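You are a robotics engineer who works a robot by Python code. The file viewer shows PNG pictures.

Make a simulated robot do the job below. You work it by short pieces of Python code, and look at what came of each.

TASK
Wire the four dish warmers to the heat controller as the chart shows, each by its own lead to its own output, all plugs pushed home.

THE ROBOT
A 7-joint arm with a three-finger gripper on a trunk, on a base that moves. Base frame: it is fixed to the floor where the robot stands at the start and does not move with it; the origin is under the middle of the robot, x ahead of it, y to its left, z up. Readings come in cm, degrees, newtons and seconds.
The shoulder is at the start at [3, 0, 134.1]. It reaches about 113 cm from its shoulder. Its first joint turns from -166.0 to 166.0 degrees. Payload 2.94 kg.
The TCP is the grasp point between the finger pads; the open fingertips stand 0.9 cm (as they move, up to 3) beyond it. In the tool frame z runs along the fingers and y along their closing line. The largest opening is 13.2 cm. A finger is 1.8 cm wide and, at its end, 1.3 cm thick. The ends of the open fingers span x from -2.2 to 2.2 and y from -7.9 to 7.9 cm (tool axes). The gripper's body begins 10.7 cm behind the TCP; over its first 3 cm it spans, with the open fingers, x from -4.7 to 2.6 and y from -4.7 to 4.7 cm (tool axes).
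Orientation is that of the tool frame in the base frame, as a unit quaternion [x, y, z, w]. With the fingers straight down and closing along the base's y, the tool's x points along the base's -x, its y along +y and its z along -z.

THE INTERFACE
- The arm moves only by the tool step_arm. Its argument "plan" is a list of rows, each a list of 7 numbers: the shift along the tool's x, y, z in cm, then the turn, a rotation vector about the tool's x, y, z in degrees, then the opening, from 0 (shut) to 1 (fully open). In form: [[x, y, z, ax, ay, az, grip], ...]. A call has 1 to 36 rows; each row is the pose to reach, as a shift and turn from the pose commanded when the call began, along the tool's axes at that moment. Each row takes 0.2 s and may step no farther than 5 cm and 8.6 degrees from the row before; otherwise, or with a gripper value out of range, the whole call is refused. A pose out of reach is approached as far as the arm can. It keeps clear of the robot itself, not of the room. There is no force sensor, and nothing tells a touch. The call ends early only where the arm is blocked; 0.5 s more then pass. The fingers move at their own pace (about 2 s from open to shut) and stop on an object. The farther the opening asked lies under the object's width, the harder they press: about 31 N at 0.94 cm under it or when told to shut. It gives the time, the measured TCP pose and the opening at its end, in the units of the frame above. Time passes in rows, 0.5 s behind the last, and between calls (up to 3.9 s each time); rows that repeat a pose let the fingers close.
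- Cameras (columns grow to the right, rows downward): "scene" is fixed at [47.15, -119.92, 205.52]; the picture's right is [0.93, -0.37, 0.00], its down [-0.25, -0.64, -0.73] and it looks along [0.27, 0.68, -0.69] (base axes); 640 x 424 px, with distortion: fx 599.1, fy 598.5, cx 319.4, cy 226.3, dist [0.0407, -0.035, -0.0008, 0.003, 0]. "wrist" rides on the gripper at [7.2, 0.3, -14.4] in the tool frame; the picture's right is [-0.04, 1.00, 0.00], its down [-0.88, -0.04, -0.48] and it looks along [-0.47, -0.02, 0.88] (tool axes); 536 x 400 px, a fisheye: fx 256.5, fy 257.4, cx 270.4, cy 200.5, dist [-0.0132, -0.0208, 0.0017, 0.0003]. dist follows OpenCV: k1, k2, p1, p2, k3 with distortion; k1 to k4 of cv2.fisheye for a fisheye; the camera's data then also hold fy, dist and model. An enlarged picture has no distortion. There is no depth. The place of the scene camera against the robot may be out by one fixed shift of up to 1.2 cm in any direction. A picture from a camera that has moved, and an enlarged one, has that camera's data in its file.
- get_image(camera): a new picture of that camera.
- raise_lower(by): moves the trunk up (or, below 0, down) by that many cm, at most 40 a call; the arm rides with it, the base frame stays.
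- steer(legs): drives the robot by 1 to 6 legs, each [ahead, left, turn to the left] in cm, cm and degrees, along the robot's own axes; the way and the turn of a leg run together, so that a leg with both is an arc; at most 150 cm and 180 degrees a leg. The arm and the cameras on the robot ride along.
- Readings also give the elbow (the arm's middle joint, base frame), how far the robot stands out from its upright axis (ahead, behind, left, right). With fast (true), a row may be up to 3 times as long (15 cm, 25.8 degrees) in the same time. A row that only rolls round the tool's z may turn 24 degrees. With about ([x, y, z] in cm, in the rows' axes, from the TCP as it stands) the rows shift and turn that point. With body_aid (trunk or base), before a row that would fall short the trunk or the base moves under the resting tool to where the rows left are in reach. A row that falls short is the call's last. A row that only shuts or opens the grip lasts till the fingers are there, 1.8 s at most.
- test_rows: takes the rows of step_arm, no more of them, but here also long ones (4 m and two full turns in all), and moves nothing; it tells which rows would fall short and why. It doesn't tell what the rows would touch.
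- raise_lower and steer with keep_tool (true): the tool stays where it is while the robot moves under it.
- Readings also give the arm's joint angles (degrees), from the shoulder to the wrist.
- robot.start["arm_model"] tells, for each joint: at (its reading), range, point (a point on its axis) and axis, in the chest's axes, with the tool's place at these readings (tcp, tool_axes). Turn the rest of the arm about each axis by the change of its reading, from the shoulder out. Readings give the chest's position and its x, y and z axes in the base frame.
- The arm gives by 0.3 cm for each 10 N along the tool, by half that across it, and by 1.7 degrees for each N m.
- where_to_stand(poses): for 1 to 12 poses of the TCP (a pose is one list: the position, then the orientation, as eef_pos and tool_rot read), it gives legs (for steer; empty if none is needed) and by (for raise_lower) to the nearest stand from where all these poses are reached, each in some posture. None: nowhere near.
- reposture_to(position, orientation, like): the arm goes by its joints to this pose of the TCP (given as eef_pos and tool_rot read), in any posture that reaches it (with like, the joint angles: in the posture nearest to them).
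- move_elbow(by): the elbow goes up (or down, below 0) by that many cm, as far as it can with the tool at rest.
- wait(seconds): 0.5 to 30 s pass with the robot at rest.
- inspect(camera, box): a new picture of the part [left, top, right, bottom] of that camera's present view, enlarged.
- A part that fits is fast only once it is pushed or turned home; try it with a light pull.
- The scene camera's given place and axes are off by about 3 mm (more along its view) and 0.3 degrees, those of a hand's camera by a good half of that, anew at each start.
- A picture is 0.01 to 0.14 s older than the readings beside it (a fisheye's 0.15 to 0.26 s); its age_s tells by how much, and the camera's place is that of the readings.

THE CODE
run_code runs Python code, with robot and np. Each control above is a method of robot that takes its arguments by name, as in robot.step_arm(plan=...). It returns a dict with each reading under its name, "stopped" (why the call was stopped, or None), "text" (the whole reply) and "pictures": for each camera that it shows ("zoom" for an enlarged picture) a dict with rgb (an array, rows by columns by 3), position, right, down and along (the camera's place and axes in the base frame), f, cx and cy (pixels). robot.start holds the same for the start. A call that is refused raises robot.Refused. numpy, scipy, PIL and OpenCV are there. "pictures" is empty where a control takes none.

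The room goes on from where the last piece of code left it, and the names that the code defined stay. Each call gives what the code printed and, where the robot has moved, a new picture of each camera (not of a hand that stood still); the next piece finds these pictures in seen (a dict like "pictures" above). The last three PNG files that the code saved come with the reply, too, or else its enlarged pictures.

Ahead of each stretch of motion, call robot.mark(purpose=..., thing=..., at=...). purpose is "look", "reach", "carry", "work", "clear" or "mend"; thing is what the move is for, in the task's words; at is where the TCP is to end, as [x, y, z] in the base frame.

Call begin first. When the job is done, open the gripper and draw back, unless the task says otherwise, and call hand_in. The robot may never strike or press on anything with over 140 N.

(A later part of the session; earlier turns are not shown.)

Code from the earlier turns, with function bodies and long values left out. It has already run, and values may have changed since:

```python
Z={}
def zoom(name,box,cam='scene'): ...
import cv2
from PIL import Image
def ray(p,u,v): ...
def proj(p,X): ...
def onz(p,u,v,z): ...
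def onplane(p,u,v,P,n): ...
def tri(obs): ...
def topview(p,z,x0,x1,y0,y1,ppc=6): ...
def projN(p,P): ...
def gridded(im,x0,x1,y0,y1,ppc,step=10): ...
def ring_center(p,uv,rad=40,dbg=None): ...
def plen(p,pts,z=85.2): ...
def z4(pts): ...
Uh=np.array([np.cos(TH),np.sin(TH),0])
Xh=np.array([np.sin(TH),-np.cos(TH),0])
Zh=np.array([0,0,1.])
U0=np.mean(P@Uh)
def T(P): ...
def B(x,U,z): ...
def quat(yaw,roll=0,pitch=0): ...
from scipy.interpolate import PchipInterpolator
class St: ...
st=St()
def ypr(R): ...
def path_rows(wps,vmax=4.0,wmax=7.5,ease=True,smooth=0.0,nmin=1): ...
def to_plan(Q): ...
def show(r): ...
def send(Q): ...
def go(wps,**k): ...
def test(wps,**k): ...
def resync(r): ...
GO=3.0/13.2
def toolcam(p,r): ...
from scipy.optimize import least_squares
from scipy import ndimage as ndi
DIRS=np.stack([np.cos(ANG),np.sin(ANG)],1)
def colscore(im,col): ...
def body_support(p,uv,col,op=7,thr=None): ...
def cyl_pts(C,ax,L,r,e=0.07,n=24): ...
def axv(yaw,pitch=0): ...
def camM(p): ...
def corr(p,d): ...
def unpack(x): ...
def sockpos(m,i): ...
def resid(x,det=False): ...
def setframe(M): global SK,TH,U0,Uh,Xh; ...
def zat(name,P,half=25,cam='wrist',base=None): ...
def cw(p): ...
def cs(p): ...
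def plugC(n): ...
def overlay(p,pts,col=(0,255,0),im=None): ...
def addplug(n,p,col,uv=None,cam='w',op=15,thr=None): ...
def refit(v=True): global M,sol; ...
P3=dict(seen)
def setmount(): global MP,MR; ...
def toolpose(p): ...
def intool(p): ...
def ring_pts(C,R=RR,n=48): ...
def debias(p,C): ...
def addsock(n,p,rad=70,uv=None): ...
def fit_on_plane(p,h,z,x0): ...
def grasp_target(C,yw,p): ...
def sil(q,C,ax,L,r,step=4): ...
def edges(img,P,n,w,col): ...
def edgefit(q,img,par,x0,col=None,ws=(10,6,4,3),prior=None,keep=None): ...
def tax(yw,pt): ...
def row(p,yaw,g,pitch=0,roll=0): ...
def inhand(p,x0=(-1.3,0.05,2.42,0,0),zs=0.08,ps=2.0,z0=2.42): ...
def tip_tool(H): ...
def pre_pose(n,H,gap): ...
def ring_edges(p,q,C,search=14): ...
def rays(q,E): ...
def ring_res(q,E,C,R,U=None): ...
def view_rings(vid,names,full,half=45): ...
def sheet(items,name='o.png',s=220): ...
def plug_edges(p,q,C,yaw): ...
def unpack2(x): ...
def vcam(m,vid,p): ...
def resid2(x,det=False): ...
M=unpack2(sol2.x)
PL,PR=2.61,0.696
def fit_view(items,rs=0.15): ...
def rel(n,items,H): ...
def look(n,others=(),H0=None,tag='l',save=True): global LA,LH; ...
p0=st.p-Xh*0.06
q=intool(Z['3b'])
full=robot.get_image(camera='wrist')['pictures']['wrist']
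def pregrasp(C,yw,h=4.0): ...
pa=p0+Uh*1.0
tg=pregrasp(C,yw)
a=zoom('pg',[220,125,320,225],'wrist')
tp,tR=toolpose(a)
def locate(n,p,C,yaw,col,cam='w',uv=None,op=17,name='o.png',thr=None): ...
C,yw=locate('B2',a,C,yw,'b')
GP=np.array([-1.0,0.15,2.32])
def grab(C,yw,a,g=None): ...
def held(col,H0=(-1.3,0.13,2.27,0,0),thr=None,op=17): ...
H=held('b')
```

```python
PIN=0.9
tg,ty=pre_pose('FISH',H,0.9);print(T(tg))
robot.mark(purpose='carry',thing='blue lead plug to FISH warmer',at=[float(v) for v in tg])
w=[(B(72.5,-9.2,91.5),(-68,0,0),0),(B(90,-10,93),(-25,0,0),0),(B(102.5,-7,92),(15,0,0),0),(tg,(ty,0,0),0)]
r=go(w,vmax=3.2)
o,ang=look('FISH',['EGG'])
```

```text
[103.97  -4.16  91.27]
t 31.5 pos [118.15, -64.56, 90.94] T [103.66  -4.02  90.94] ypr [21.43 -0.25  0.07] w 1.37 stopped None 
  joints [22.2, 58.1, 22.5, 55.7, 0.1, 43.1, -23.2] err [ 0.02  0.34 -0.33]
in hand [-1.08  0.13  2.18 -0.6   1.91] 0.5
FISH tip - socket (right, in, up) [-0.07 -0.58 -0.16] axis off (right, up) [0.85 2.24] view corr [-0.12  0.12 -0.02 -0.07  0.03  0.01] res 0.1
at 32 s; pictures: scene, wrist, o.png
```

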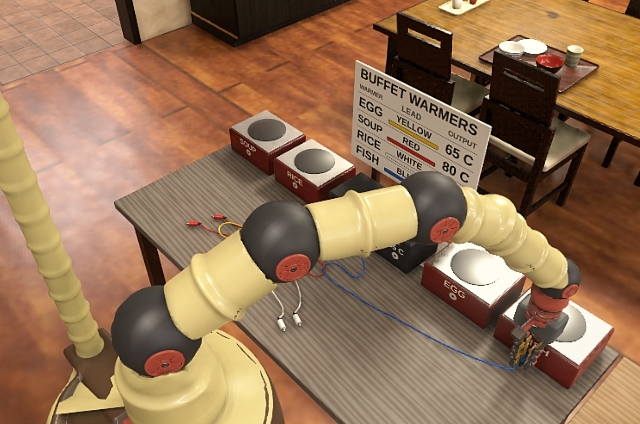

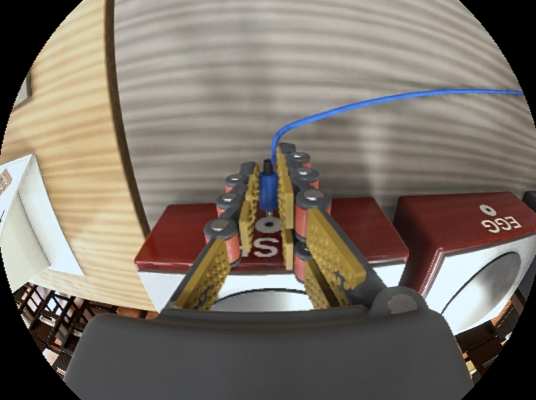

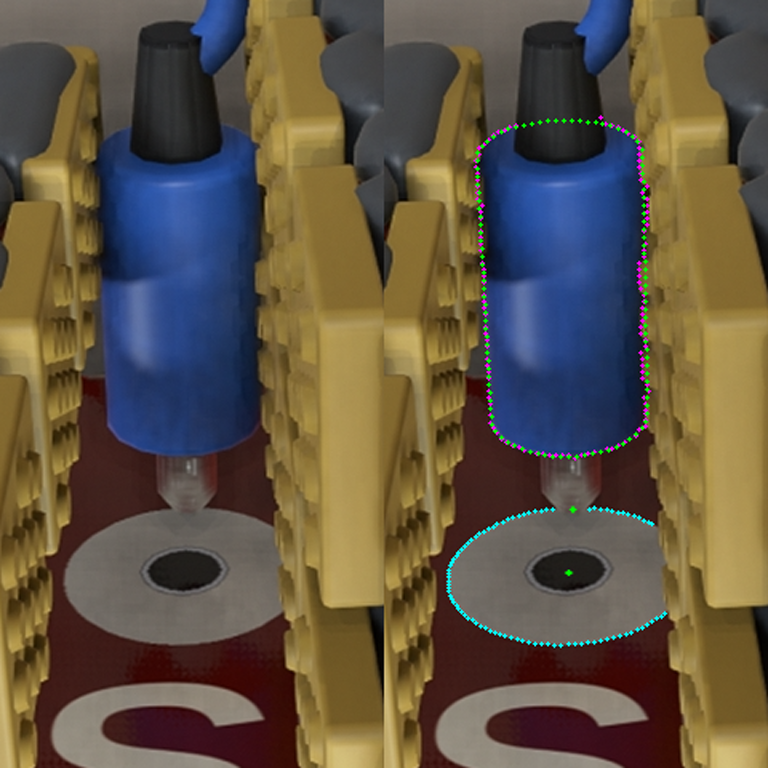

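```python
H=LH.copy()
robot.mark(purpose='work',thing='push blue plug into FISH warmer',at=[float(v) for v in st.p+Uh*1.5])
def nudge(o,gap=0.12,k=1.0):
    p=st.p-Xh*o[0]*k-Zh*o[2]*k+Uh*(-o[1]-gap);return send(np.array([row((st.p+p)/2-Xh*o[0]*k/2-Zh*o[2]*k/2,st.yaw,0),row(p,st.yaw,0)]))
r=nudge(o);o,ang=look('FISH',['EGG'])
```

```text
t 32.2 pos [118.65, -64.71, 91.31] T [103.98  -3.61  91.31] ypr [21.43 -0.13  0.09] w 1.37 stopped None 
  joints [22.2, 58.7, 22.0, 54.9, 0.2, 43.9, -23.2] err [ 0.06  0.08 -0.12]
in hand [-1.09  0.13  2.21 -0.64  3.73] 0.5
FISH tip - socket (right, in, up) [ 0.02 -0.27  0.08] axis off (right, up) [0.83 3.97] view corr [-0.22  0.04  0.03 -0.06 -0.    0.06] res 0.08
at 32 s; pictures: scene, wrist, o.png
```

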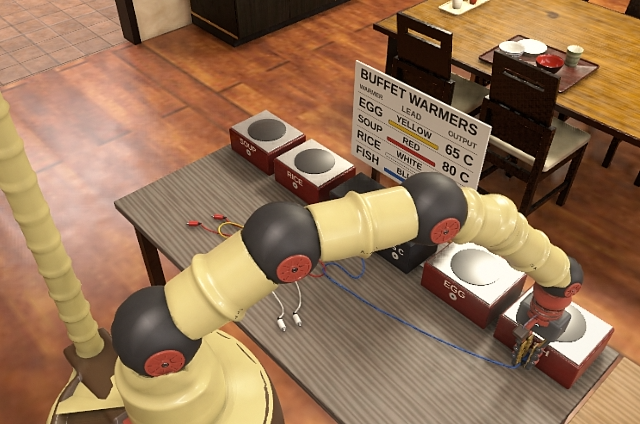

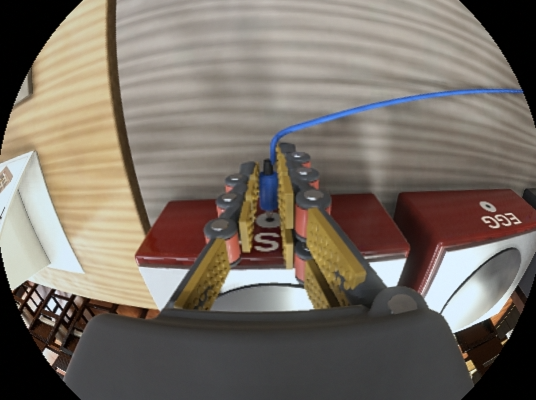

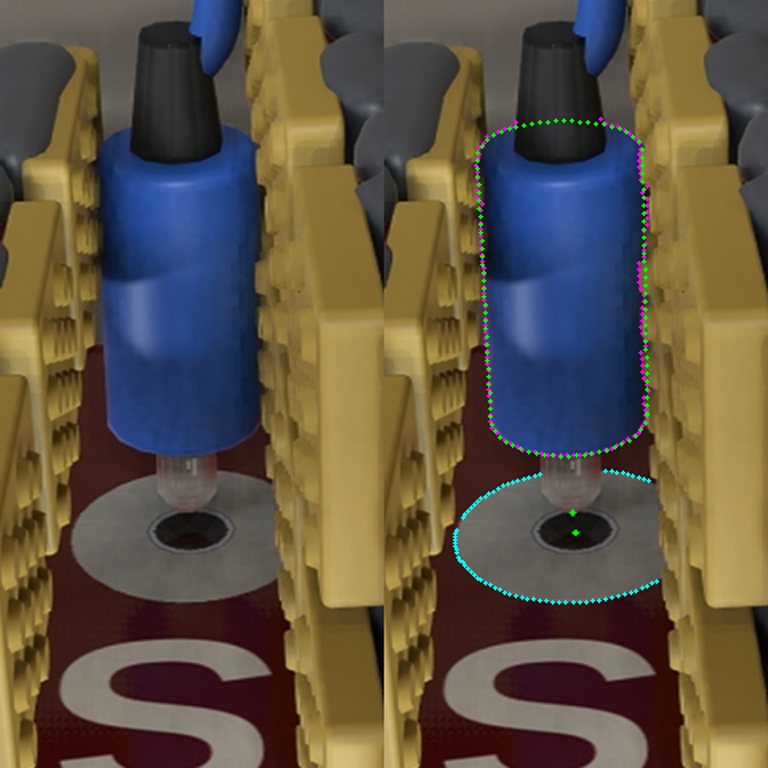

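```python
_inh=inhand
def inhand(p,x0,zs=0.03,ps=0.4,z0=2.2):
    x0=np.array(x0,float);return edgefit(intool(p),p['rgb'],lambda x:(x[:3],tax(x[3],x[4]),PL,PR),x0,ws=(10,6,4,3),prior=lambda x:np.array([(x[2]-z0)/zs,(x[4]-0.5)/ps]))
def push(gap,extra=0.55,dx=0,dz=0):
    global pn
    p0=st.p+Xh*dx+Zh*dz;D=gap+0.96;pn=p0+Uh*D
    return send(np.array([row(p0+Uh*d,st.yaw,0) for d in np.r_[np.linspace(0,D+extra,7)[1:]]]))
r=push(0.24);o,ang=look('FISH',['EGG'])
```

```text
t 33.7 pos [119.66, -64.3, 91.26] T [103.97  -2.52  91.26] ypr [21.79  0.74  0.38] w 1.37 stopped None 
  joints [21.8, 61.9, 19.9, 51.4, 0.1, 47.4, -23.1] err [-0.55 -0.15 -0.17]
in hand [-1.08  0.13  2.18 -0.61  1.92] 0.53
FISH tip - socket (right, in, up) [0.   0.89 0.07] axis off (right, up) [0.58 1.58] view corr [-0.08  0.19 -0.01 -0.44  0.02  0.09] res 0.07
at 34 s; pictures: scene, wrist, o.png
```

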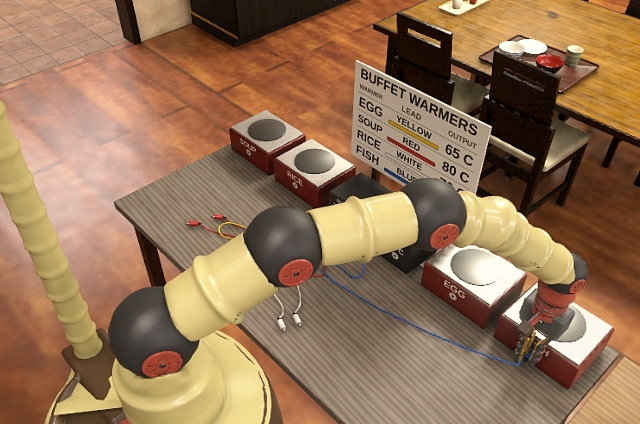

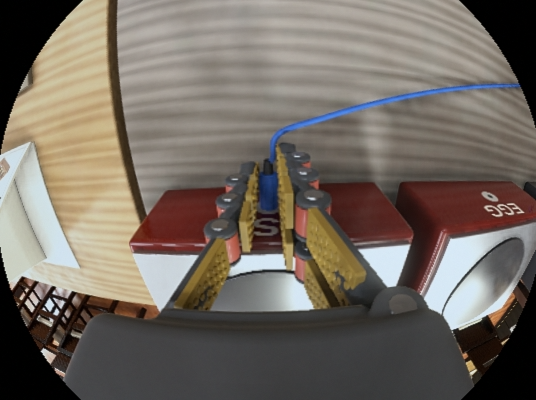

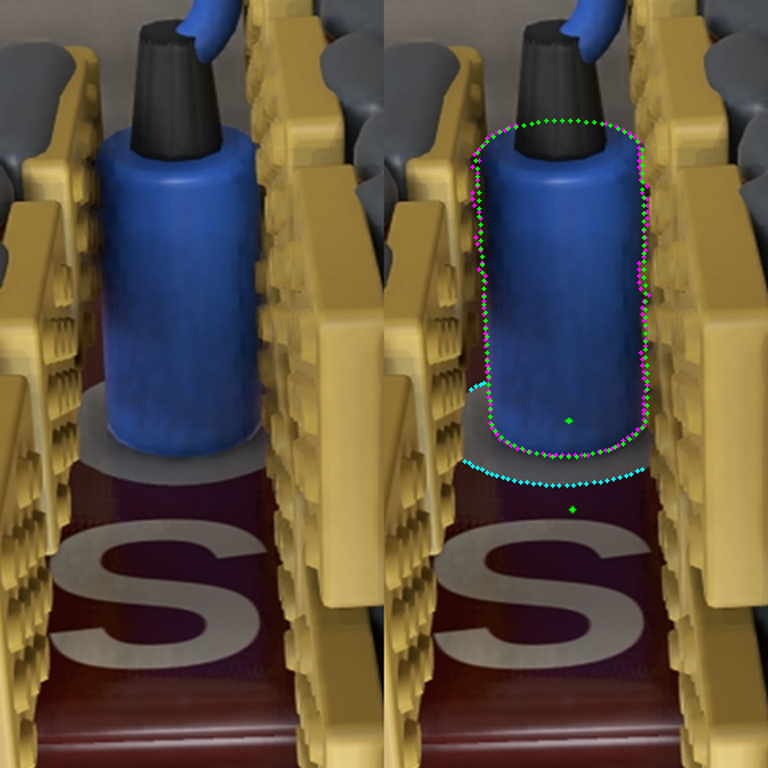

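```python
def gap_px(a=None):
    """pixels from the body's front rim to the ring's upper edge, down the middle of the picture"""
    a=LA if a is None else a;q=intool(a);u=int(round(proj(q,LH[:3]+tax(LH[3],LH[4])*PL/2)[0]));v0=int(proj(q,LH[:3]+tax(LH[3],LH[4])*(PL/2-0.06)-np.array([0,0,PR]))[1])
    im=a['rgb'][v0-12:v0+45,u-8:u+9].astype(float).mean(1);g=np.linalg.norm(np.gradient(ndi.gaussian_filter1d(im,0.7,axis=0),axis=0),axis=1)
    def pk(lo,hi):
        i=lo+g[lo:hi].argmax();return i+0.5*(g[i-1]-g[i+1])/(g[i-1]-2*g[i]+g[i+1])
    e1=pk(5,19);e2=pk(22,45);print('rim at',round(v0-12+e1,1),'ring edge',round(v0-12+e2,1),'gap px',round(e2-e1,1));return e2-e1
gap_px()
r=send(np.array([row(st.p+Uh*0.2,st.yaw,0)]));o,ang=look('FISH',['EGG']);gap_px()
```

```text
rim at 324.8 ring edge 342.7 gap px 17.9
t 34.0 pos [119.68, -64.3, 91.25] T [103.98  -2.5   91.25] ypr [21.68  0.77  0.26] w 1.37 stopped None 
  joints [21.8, 62.4, 19.6, 50.9, 0.0, 47.8, -22.9] err [-0.72 -0.23 -0.18]
in hand [-1.07  0.13  2.18 -0.6   1.92] 0.5
FISH tip - socket (right, in, up) [0.   0.89 0.07] axis off (right, up) [0.56 1.27] view corr [-0.16  0.17  0.13 -0.14 -0.   -0.05] res 0.07
rim at 324.9 ring edge 342.2 gap px 17.3
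at 34 s; pictures: scene, wrist, o.png
```

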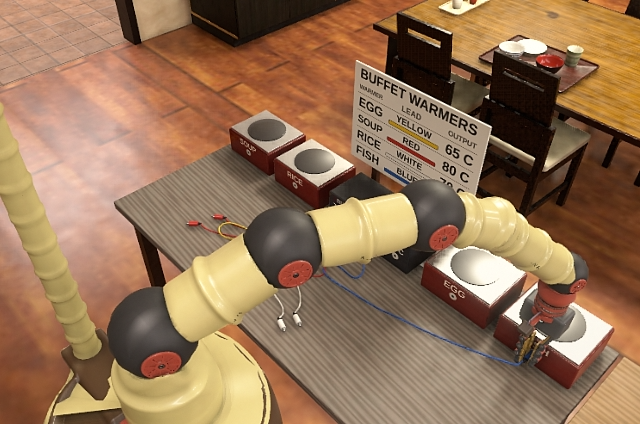

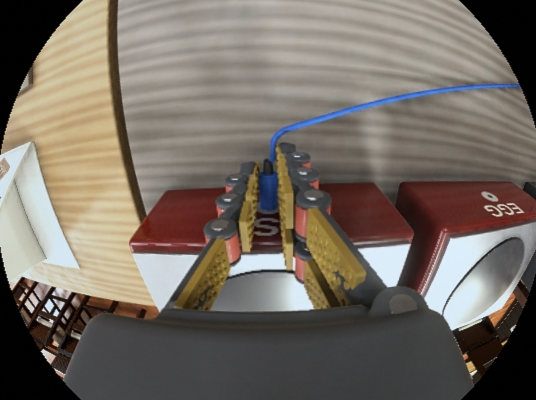

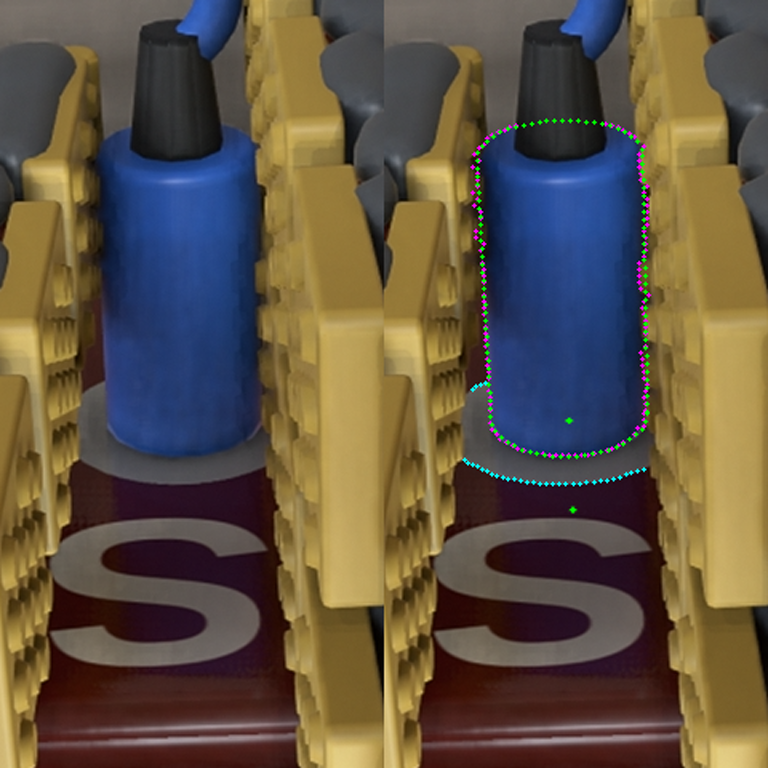

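```python
def pull(d=0.25): return send(np.array([row(pn+Uh*0.1,st.yaw,0),row(pn-Uh*d,st.yaw,0)]))
r=pull(0.27);o,ang=look('FISH',['EGG']);gap_px()
zoom('t',[170,195,400,347]);Image.fromarray(Z['t']['rgb']).save('o2.png')
```

```text
t 35.0 pos [119.56, -64.11, 91.19] T [103.76  -2.55  91.19] ypr [21.79  0.07  0.25] w 1.37 stopped None 
  joints [22.0, 60.5, 20.8, 52.8, 0.3, 45.7, -23.4] err [ 0.11  0.34 -0.24]
in hand [-1.08  0.13  2.19 -0.39  5.19] 0.48
FISH tip - socket (right, in, up) [0.   0.9  0.14] axis off (right, up) [0.35 5.18] view corr [-0.01  0.16  0.12 -0.1  -0.02  0.04] res 0.06
rim at 324.7 ring edge 344.2 gap px 19.5
at 35 s; pictures: scene, wrist, o.png, o2.png
```

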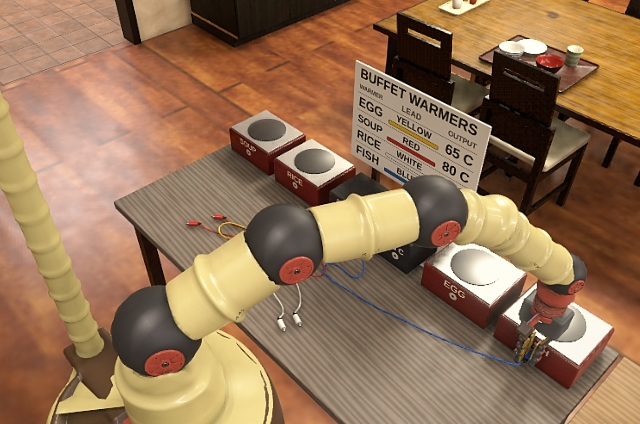

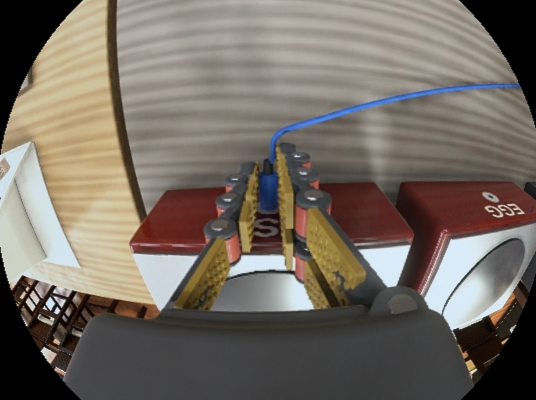

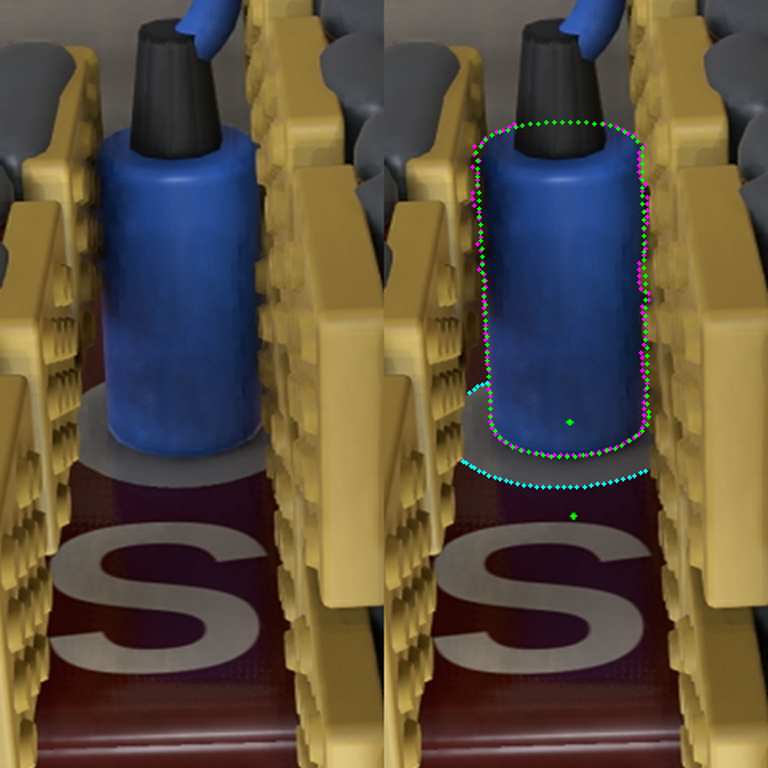

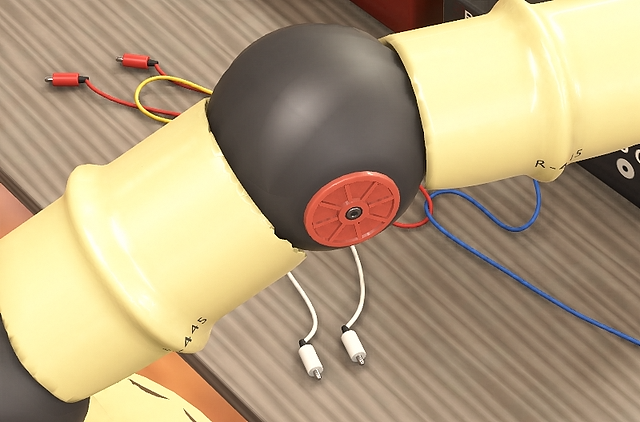

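```python
def inhand(p,x0,zs=0.03,ps=0.4,z0=2.2):
    x,e,im=edgefit(intool(p),p['rgb'],lambda x:(x[:3],tax(x[3],0.5),PL,PR),np.array(x0[:4],float),ws=(10,6,4,3),prior=lambda x:np.array([(x[2]-z0)/zs]));return np.r_[x,0.5],e,im
def release(thing):
    robot.mark(purpose='clear',thing=thing,at=[float(v) for v in pn+Zh*3.2-Uh*0.5])
    return send(np.array([row(pn,st.yaw,0.05),row(pn,st.yaw,GO)]))
release('blue plug in FISH warmer')
C=plugC('Y2');tg=pregrasp(C,-51,11)
robot.mark(purpose='reach',thing='yellow lead plug',at=[float(v) for v in tg-Zh*11])
r=go([(pn+Zh*3.4-Uh*0.5,(21,0,0),GO),(B(96,-8,98.5),(12,0,0),GO),(B(60,-17,100.5),(-28,0,0),GO),(tg,(-51,0,0),GO)],vmax=4.4)
zoom('t',[170,195,400,347]);Image.fromarray(Z['t']['rgb']).save('o2.png')
```

```text
t 36.0 pos [119.77, -64.26, 91.24] T [103.98  -2.41  91.24] ypr [21.79  0.18  0.27] w 3.02 stopped None 
  joints [21.9, 60.9, 20.5, 52.4, 0.4, 46.1, -23.4] err [ 0.07  0.09 -0.19]
t 40.9 pos [76.67, -8.18, 98.97] T [ 35.94 -21.73  98.97] ypr [-50.82   0.21  -0.1 ] w 3.02 stopped None 
  joints [-38.5, 35.3, 31.4, 77.5, 0.2, 35.4, 109.7] err [-0.11  0.33  0.01]
at 41 s; pictures: scene, wrist, o2.png
```

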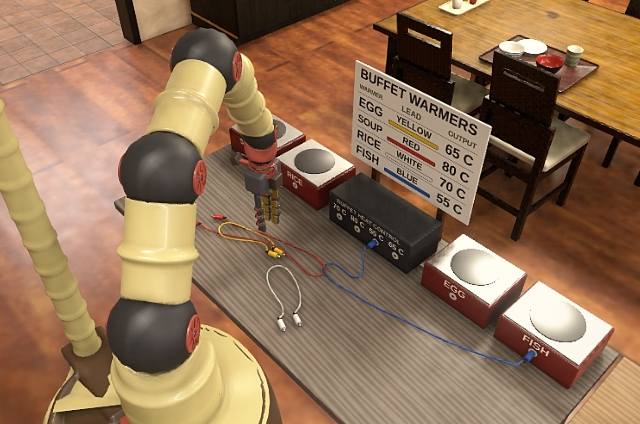

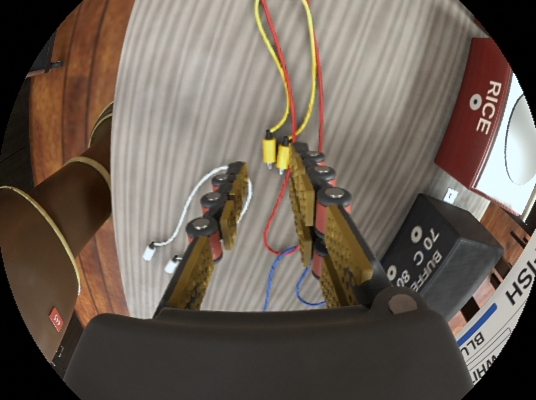

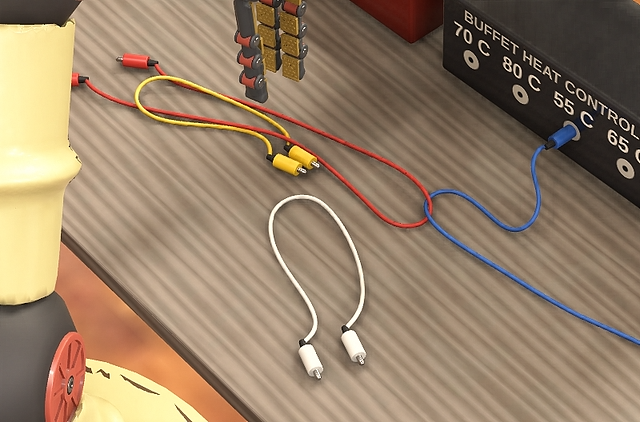

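```python
P7=dict(seen)
a=zoom('y',[230,105,330,205],'wrist');zoom('y2',[190,0,370,140],'wrist');zoom('y3',[205,205,315,278]);
q=cw(P7['wrist'])
print([T(onz(cs(Z['t']),*uv,85.2)) for uv in[(428,207),(133,61),(75,79),(137,95),(300,197)]])
```

```text
[array([ 50.51, -14.76,  85.2 ]), array([ 14.21, -23.22,  85.2 ]), array([ 12.34, -29.29,  85.2 ]), array([ 18.7, -26. ,  85.2]), array([ 41.08, -22.95,  85.2 ])]
at 41 s; pictures: 137_zoom.png, 138_zoom.png, 139_zoom.png
```

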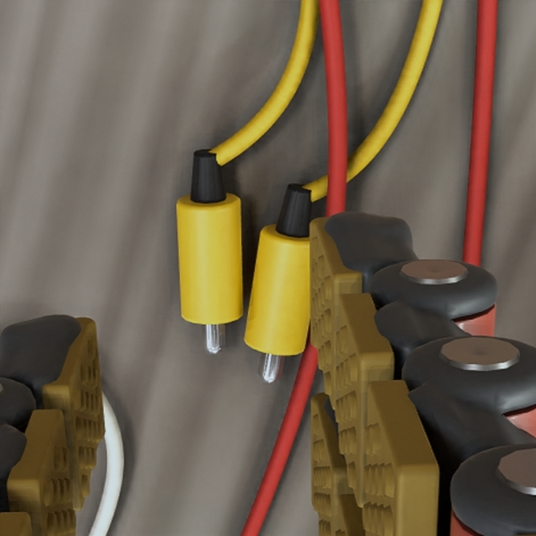

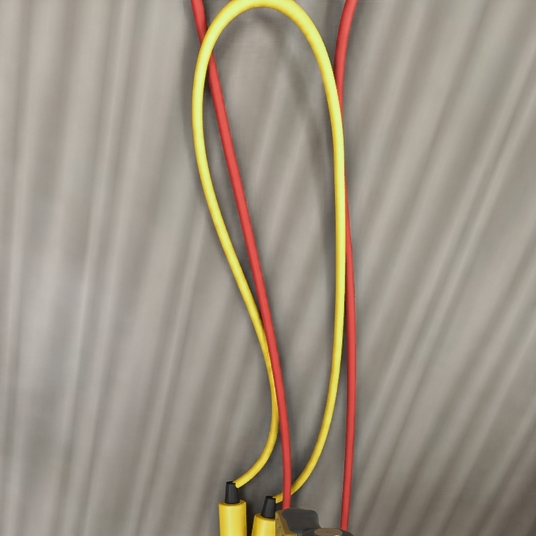

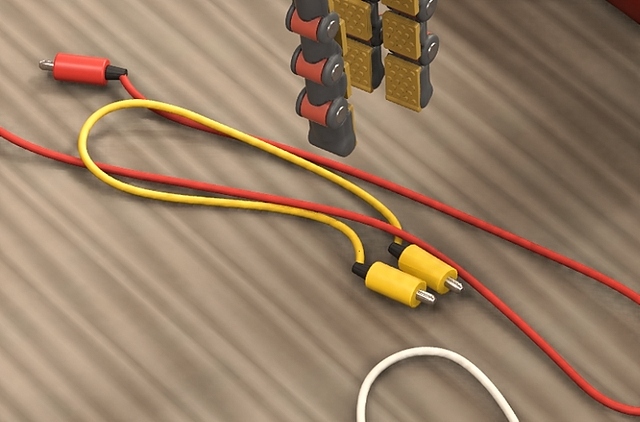

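```python
def tview(q,z,x0,x1,u0,u1,ppc=30,grid=2):
    xs=np.arange(x0,x1,1/ppc);us=np.arange(u1,u0,-1/ppc);X,U=np.meshgrid(xs,us)
    P=(Xh*X[...,None]+Uh*(U[...,None]+U0)+Zh*z).reshape(-1,3);uv=projN(q,P).reshape(X.shape+(2,)).astype(np.float32)
    im=cv2.remap(q['rgb'],uv[...,0],uv[...,1],cv2.INTER_CUBIC);g=im.copy()
    for x in np.arange(np.ceil(x0/grid)*grid,x1,grid):
        c=int((x-x0)*ppc);cv2.line(g,(c,0),(c,g.shape[0]),(0,255,255),1);cv2.putText(im,'%d'%x,(c+2,12),0,0.4,(255,255,255),1)
    for u in np.arange(np.ceil(u0/grid)*grid,u1,grid):
        c=int((u1-u)*ppc);cv2.line(g,(0,c),(g.shape[1],c),(0,255,255),1);cv2.putText(im,'%d'%u,(2,c-2),0,0.4,(255,255,255),1)
    return cv2.addWeighted(im,0.75,g,0.25,0)
zoom('y4',[235,0,335,60],'wrist');zoom('y5',[190,195,296,265])
zt=M['zp']-0.7
i1=tview(cs(Z['y5']),zt+0.45,10,42,-32,-16);i2=tview(cw(Z['y4']),zt+0.45,10,42,-32,-16);i3=tview(cw(Z['y2']),zt+0.45,10,42,-32,-16)
m=i2.sum(2,keepdims=True)>150;Image.fromarray(np.vstack([i1,i3])).save('o.png');Image.fromarray(Z['y4']['rgb']).save('o2.png')
```

```text
at 41 s; pictures: o.png, o2.png
```

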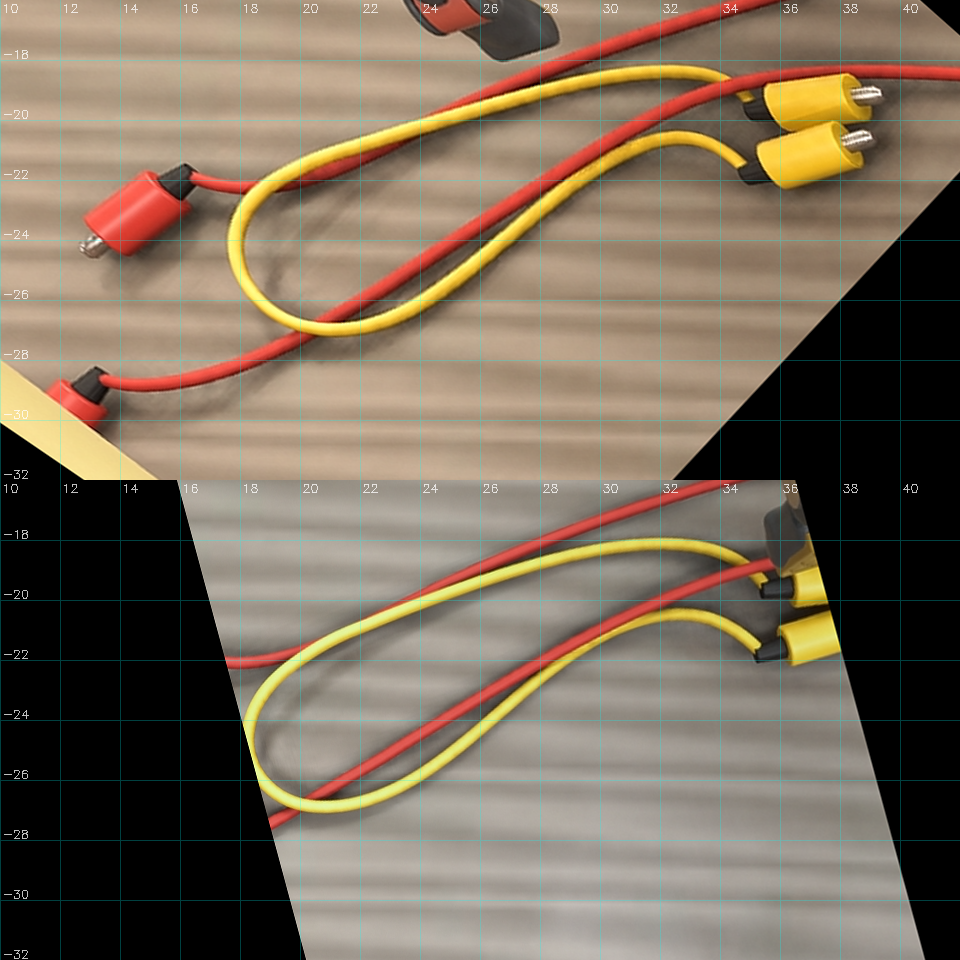

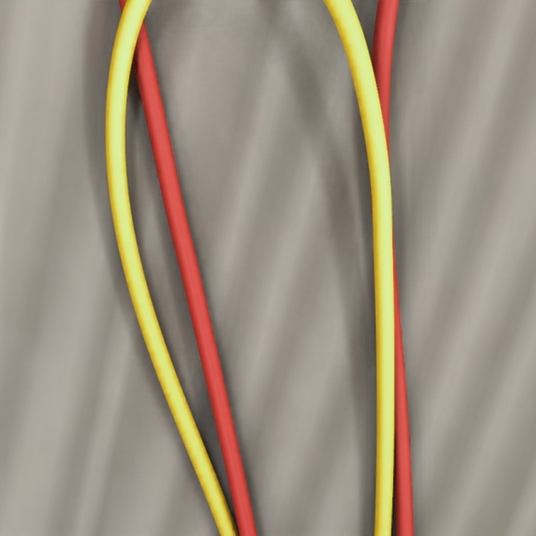

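```python
AP=B(18.8,-24.8,zt+1.3);ya=M['th']+3
tg=AP-quat(ya).apply([0,0.15,2.2])+Zh*3.5;print(T(tg))
robot.mark(purpose='reach',thing='bend of the yellow lead',at=[float(v) for v in tg-Zh*3.5])
G2=2.4/13.2
r=go([(B(25,-23.8,96),(-5,0,0),GO),(tg,(ya,0,0),G2)],vmax=4)
a=zoom('ap',[205,95,335,225],'wrist');b=zat('aps',AP,53,'scene',cs(P3['scene']))
```

```text
[ 18.95 -24.79  91.94]
t 43.8 pos [67.4, 6.56, 92.02] T [ 18.82 -24.89  92.02] ypr [24.96  0.27 -0.17] w 2.43 stopped None 
  joints [-50.8, 55.3, 24.2, 57.5, 0.0, 42.8, 46.5] err [-0.14  0.09  0.08]
at 44 s; pictures: scene, wrist, 143_zoom.png, 144_zoom.png
```

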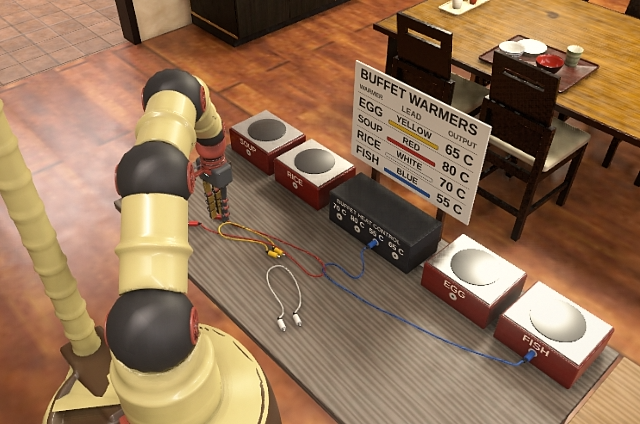

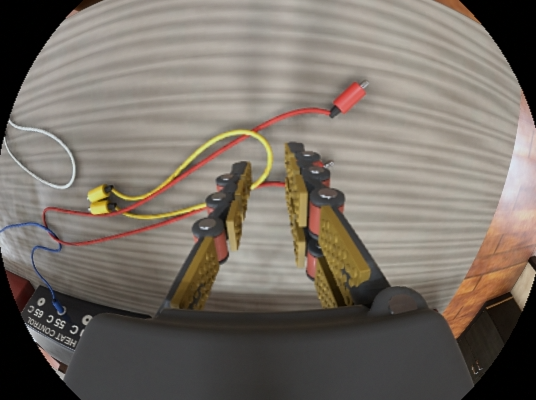

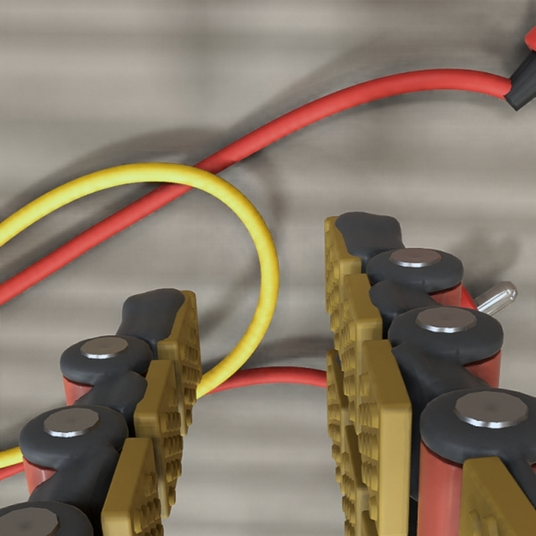

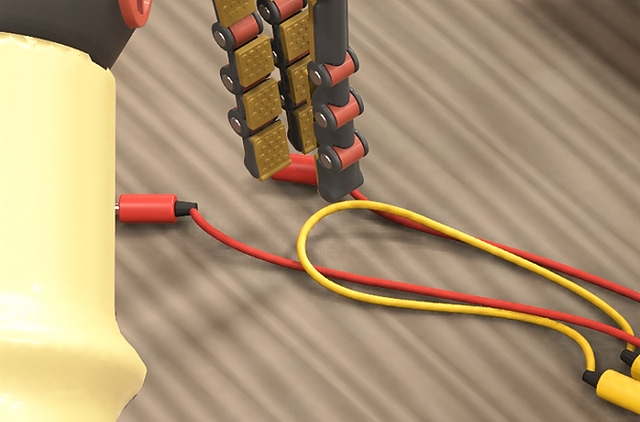

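```python
def curve3d(qa,pa,qb,curve_b):
    cb=np.array(curve_b,float);s=np.r_[0,np.cumsum(np.linalg.norm(np.diff(cb,axis=0),axis=1))];cb=PchipInterpolator(s,cb,axis=0)(np.arange(0,s[-1],0.5))
    out=[]
    for uv in pa:
        zs=np.arange(zt,zt+3,0.02);P=np.array([onz(qa,*uv,z) for z in zs]);d=np.linalg.norm(projN(qb,P)[:,None]-cb[None],axis=2).min(1);i=d.argmin();out.append(P[i])
    return np.array(out)
Y=curve3d(cw(a),[(188,177),(230,195),(258,230),(269,275),(262,320),(240,360),(210,383)],cs(b),[(400,301),(350,294),(320,278),(304,255),(303,238),(312,219),(330,208),(355,204),(385,208),(420,219)])
tp,tR=toolpose(a)
for P in Y: print(T(P)-[0,0,zt],tR.inv().apply(P-tp))
Rr=curve3d(cw(a),[(230,155),(300,117),(370,90)],cs(b),[(195,210),(205,228),(235,250),(275,263),(330,274),(400,285)])
for P in Rr: print('red',T(P)-[0,0,zt],tR.inv().apply(P-tp))
```

```text
[ 20.35 -27.1    0.74] [ 2.27 -1.36  6.25]
[ 19.49 -26.54   0.  ] [ 1.66 -0.54  6.99]
[ 18.86 -26.     0.82] [1.09 0.07 6.17]
[ 18.61 -25.15   1.3 ] [0.23 0.27 5.68]
[ 18.75 -24.15   1.4 ] [-0.76  0.07  5.58]
[ 19.24 -23.15   1.32] [-1.74 -0.47  5.66]
[ 19.93 -22.55   1.28] [-2.3  -1.19  5.7 ]
red [ 19.48 -27.46   0.22] [ 2.58 -0.47  6.77]
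red [ 18.   -28.27   0.26] [3.31 1.05 6.73]
red [ 16.57 -28.85   0.42] [3.81 2.5  6.57]
at 44 s; pictures: none, as the robot has not moved
```

```python
tg=st.p+st.R.apply([-0.25,-0.15,3.5]);G3=2.0/13.2
Q=path_rows([(tg,(st.yaw,0,0),G3)],vmax=1.8);Q[:,6]=G3
r=send(np.vstack([Q,row(tg,st.yaw,0)]))
a=zoom('ap',[205,110,335,240],'wrist');b=zat('aps',AP,53,'scene',cs(P3['scene']))
```

```text
t 45.9 pos [67.66, 6.5, 88.51] T [ 18.97 -24.67  88.51] ypr [24.96  0.14 -0.09] w 0.25 stopped None 
  joints [-50.6, 58.9, 24.4, 55.4, 0.0, 41.0, 46.3] err [-0.17  0.06  0.07]
at 46 s; pictures: scene, wrist, 147_zoom.png, 148_zoom.png
```

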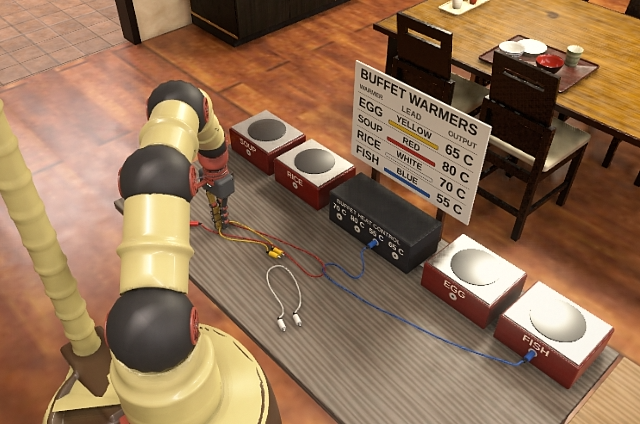

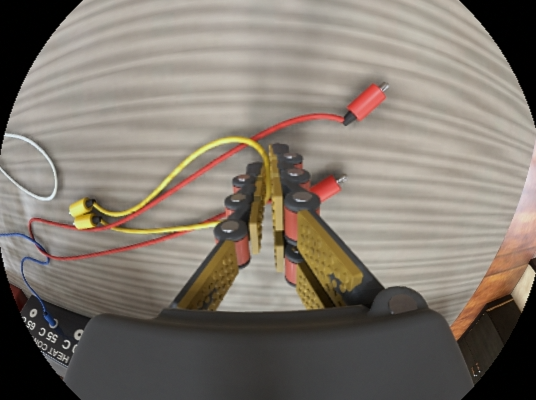

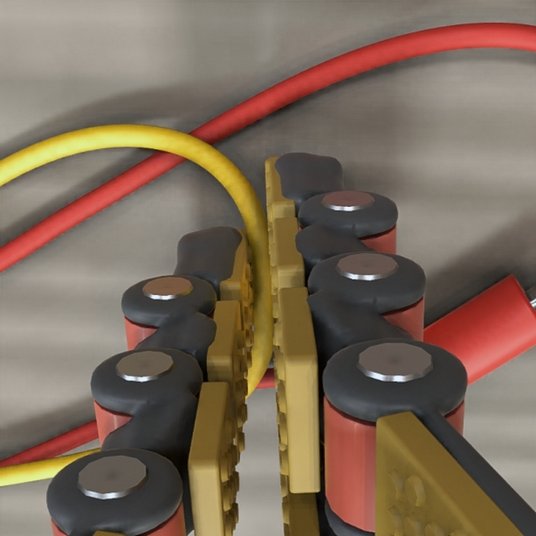

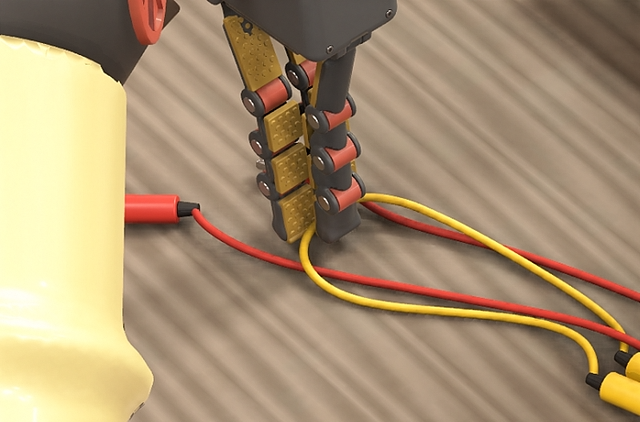

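```python
e=B(31,-16.5,117)
robot.mark(purpose='carry',thing='yellow lead, drawn out from the red one',at=[float(v) for v in e])
r=go([(B(20.5,-22.5,97),(25,0,0),0),(B(25.5,-18.5,107.5),(27,0,0),0),(e,(30,0,0),0)],vmax=2.6)
b=zoom('aps',[170,130,380,300])
```

```text
t 49.4 pos [79.68, -1.73, 116.98] T [ 31.06 -16.55 116.98] ypr [29.91 -0.03  0.11] w 0.25 stopped None 
  joints [-39.1, 32.7, 20.7, 69.0, -0.1, 57.2, 29.9] err [-0.02 -0.07 -0.02]
at 49 s; pictures: scene, wrist, 151_zoom.png
```

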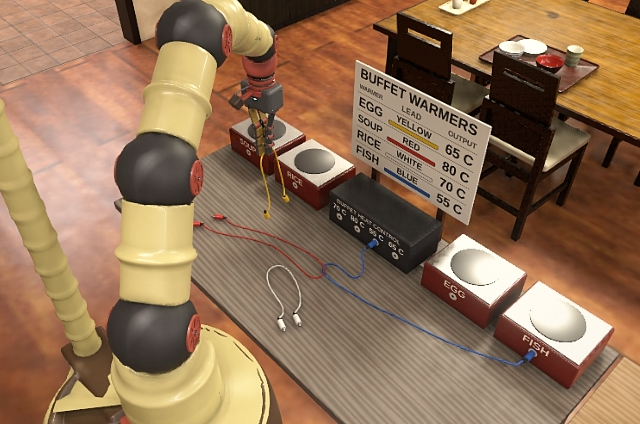

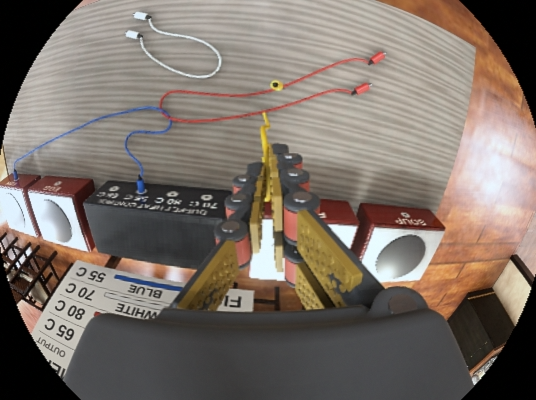

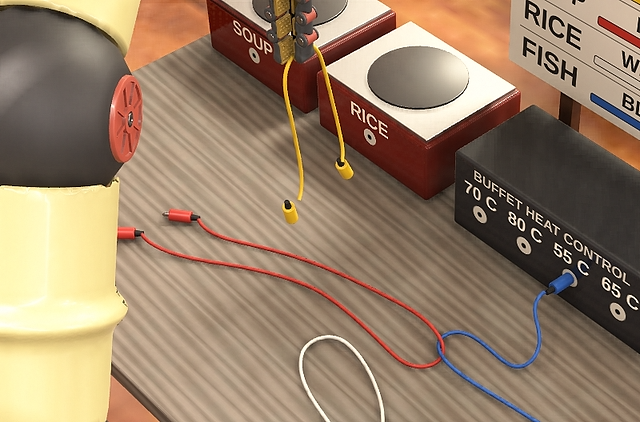

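```python
b=zoom('aps',[225,160,331,230]);a=zoom('ap',[220,60,320,160],'wrist');print(b['age_s'],a['age_s'])
```

```text
0.031 0.175
at 53 s; pictures: 153_zoom.png, 154_zoom.png
```

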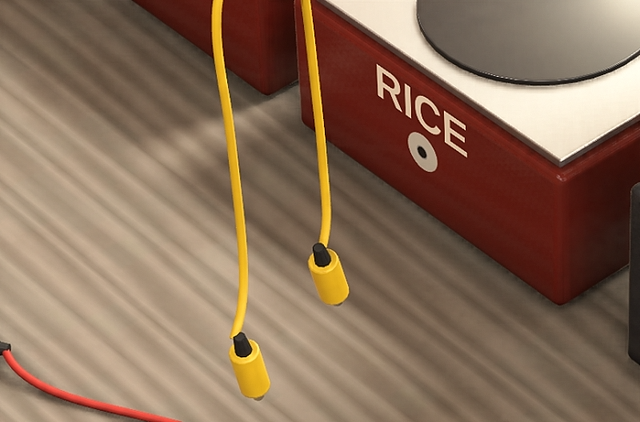

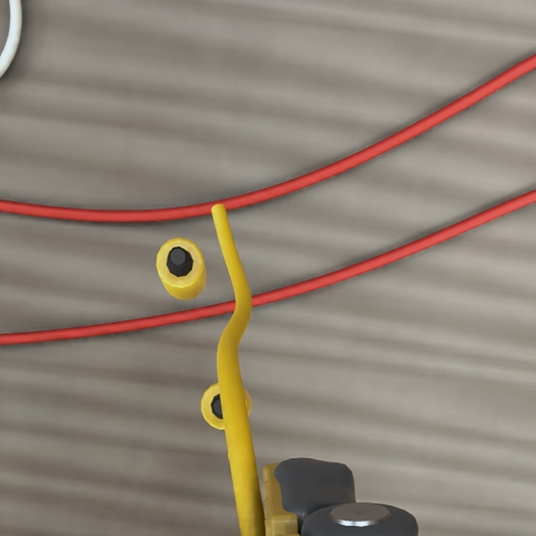

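```python
S8=robot.get_image(camera='scene')['pictures']['scene']
Image.fromarray(tview(cs(S8),zt+0.2,0,110,-46,2,ppc=9,grid=10)).save('o.png')
for uv,P in(((260,400),B(31,-19,0)),((338,305),B(31,-14,0))):
    print(T(onplane(cs(b),*uv,P,Xh)),T(onplane(cs(b),*uv,P,Uh)))
```

```text
[ 31.   -17.68  89.51] [ 32.77 -19.    91.6 ]
[ 31.   -12.8   92.41] [ 32.51 -14.    94.15]
at 57 s; pictures: o.png
```

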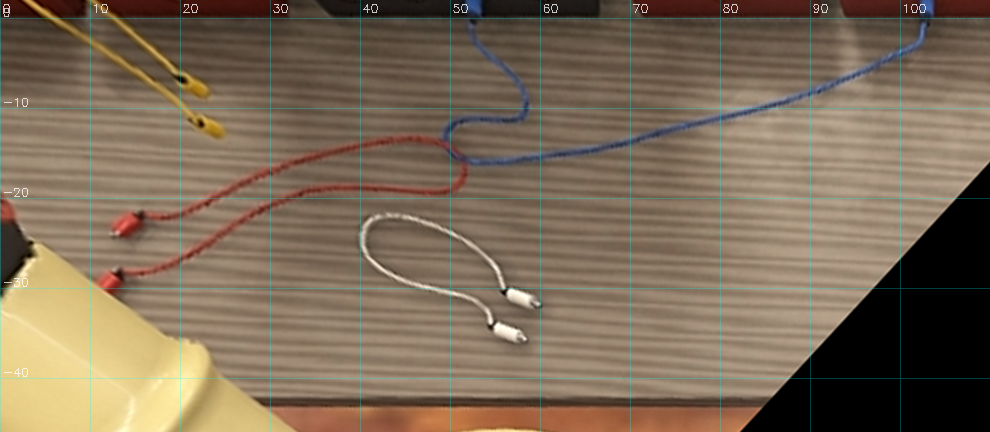

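```python
def minjerk(p1,yaw1,g,n):
    t=np.linspace(0,1,n+1)[1:];s=10*t**3-15*t**4+6*t**5;s=0.5*s+0.5*(3*t**2-2*t**3)
    return np.array([row(st.p+(p1-st.p)*a,st.yaw+(yaw1-st.yaw)*a,g) for a in s])
robot.mark(purpose='carry',thing='yellow lead, laid down clear',at=[float(v) for v in B(74,-37.5,88.6)])
Q=minjerk(B(74,-17.5,112.5),111.7,0,18);Q[:,2]=117-4.5*(np.linspace(0,1,19)[1:])**3
r=send(Q)
b=zoom('aps',[310,215,470,345])
```

```text
t 61.3 pos [94.7, -42.11, 112.44] T [ 74.13 -17.51 112.44] ypr [111.92  -0.03   0.16] w 0.25 stopped None 
  joints [-1.5, 13.6, 32.3, 93.9, 0.2, 40.2, -90.0] err [ 0.04 -0.13 -0.06]
at 61 s; pictures: scene, wrist, 157_zoom.png
```

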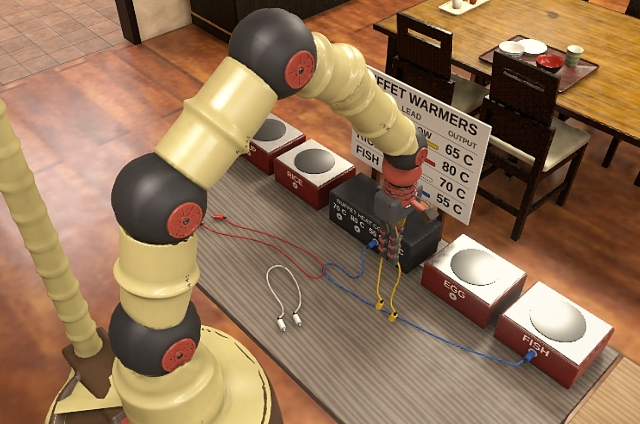

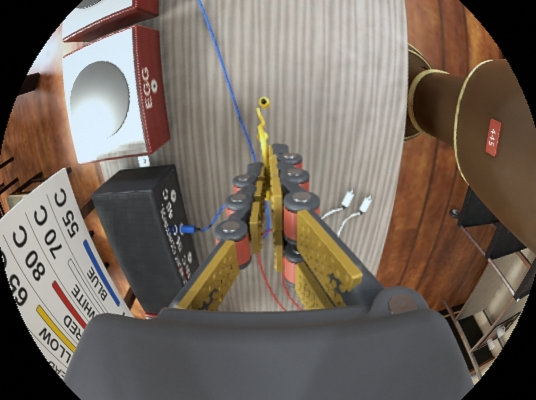

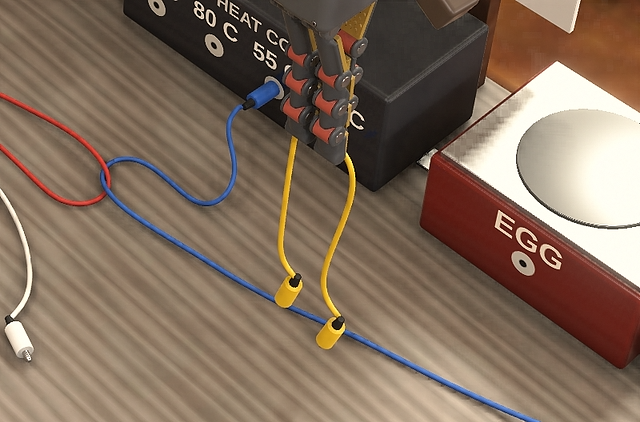

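```python
y=(111.7,0,0)
r=go([(B(74,-20,108.3),y,0),(B(74,-27.5,104.5),y,0),(B(74,-34.5,97.5),y,0),(B(74,-38,88.9),y,0)],vmax=2.6)
b=zoom('aps',[290,255,450,385])
```

```text
t 69.6 pos [75.51, -49.78, 88.69] T [ 74.16 -38.18  88.69] ypr [111.92   0.06   0.09] w 0.25 stopped None 
  joints [-1.6, 16.4, 59.4, 103.6, 4.4, 0.7, -94.1] err [-0.11 -0.22 -0.21]
at 70 s; pictures: scene, wrist, 160_zoom.png
```

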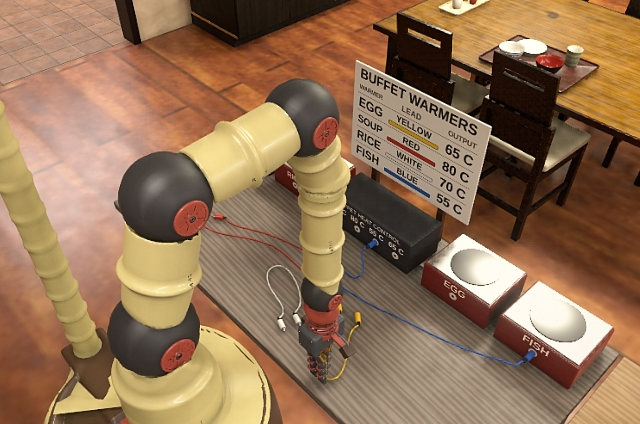

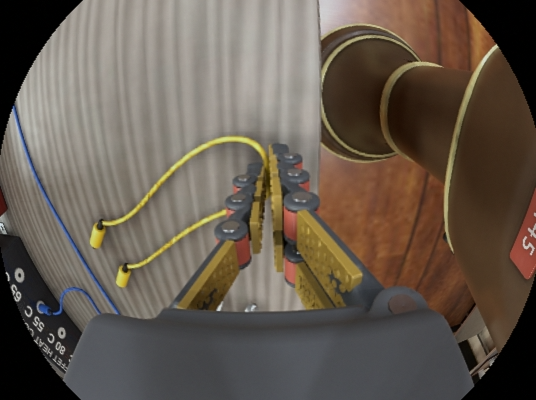

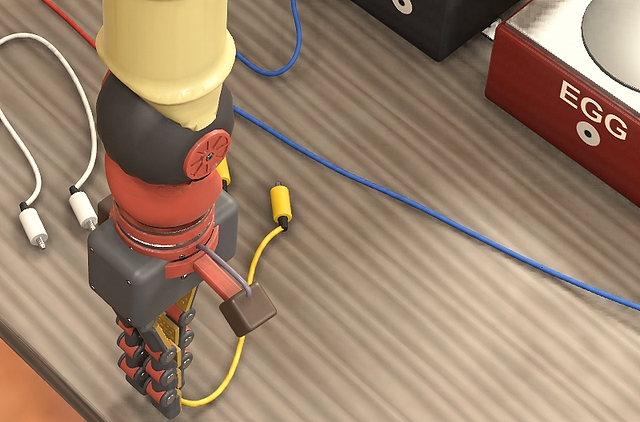

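```python
full=robot.get_image(camera='wrist')['pictures']['wrist']
C2,yw2=locate('Y2',b,onz(cs(b),281,205,M['zp']),60,'y',cam='s',uv=(281,205),op=11,name='o2.png')
a=zoom('y1',[100,252,146,298],'wrist');C1=onz(cw(full),122.5,277,M['zp'])
C1,yw1=locate('Y1',a,C1,60,'y',op=15)
```

```text
Y2 [ 90.17 -37.57  85.64] [ 68.24 -20.05  85.64] yaw 71.8 res 0.18 mask fit [ 90.25 -37.31  71.81]
Y1 [ 87.   -32.86  85.64] [ 62.69 -21.25  85.64] yaw 76.6 res 0.46 mask fit [ 86.99 -32.86  76.65]
  in tool [-11.4  -16.87   3.04] free depth [-11.37 -16.84   3.02] tool [ 75.62 -49.73  88.72] [111.94  -0.08   0.18]
at 70 s; pictures: o2.png, o.png
```

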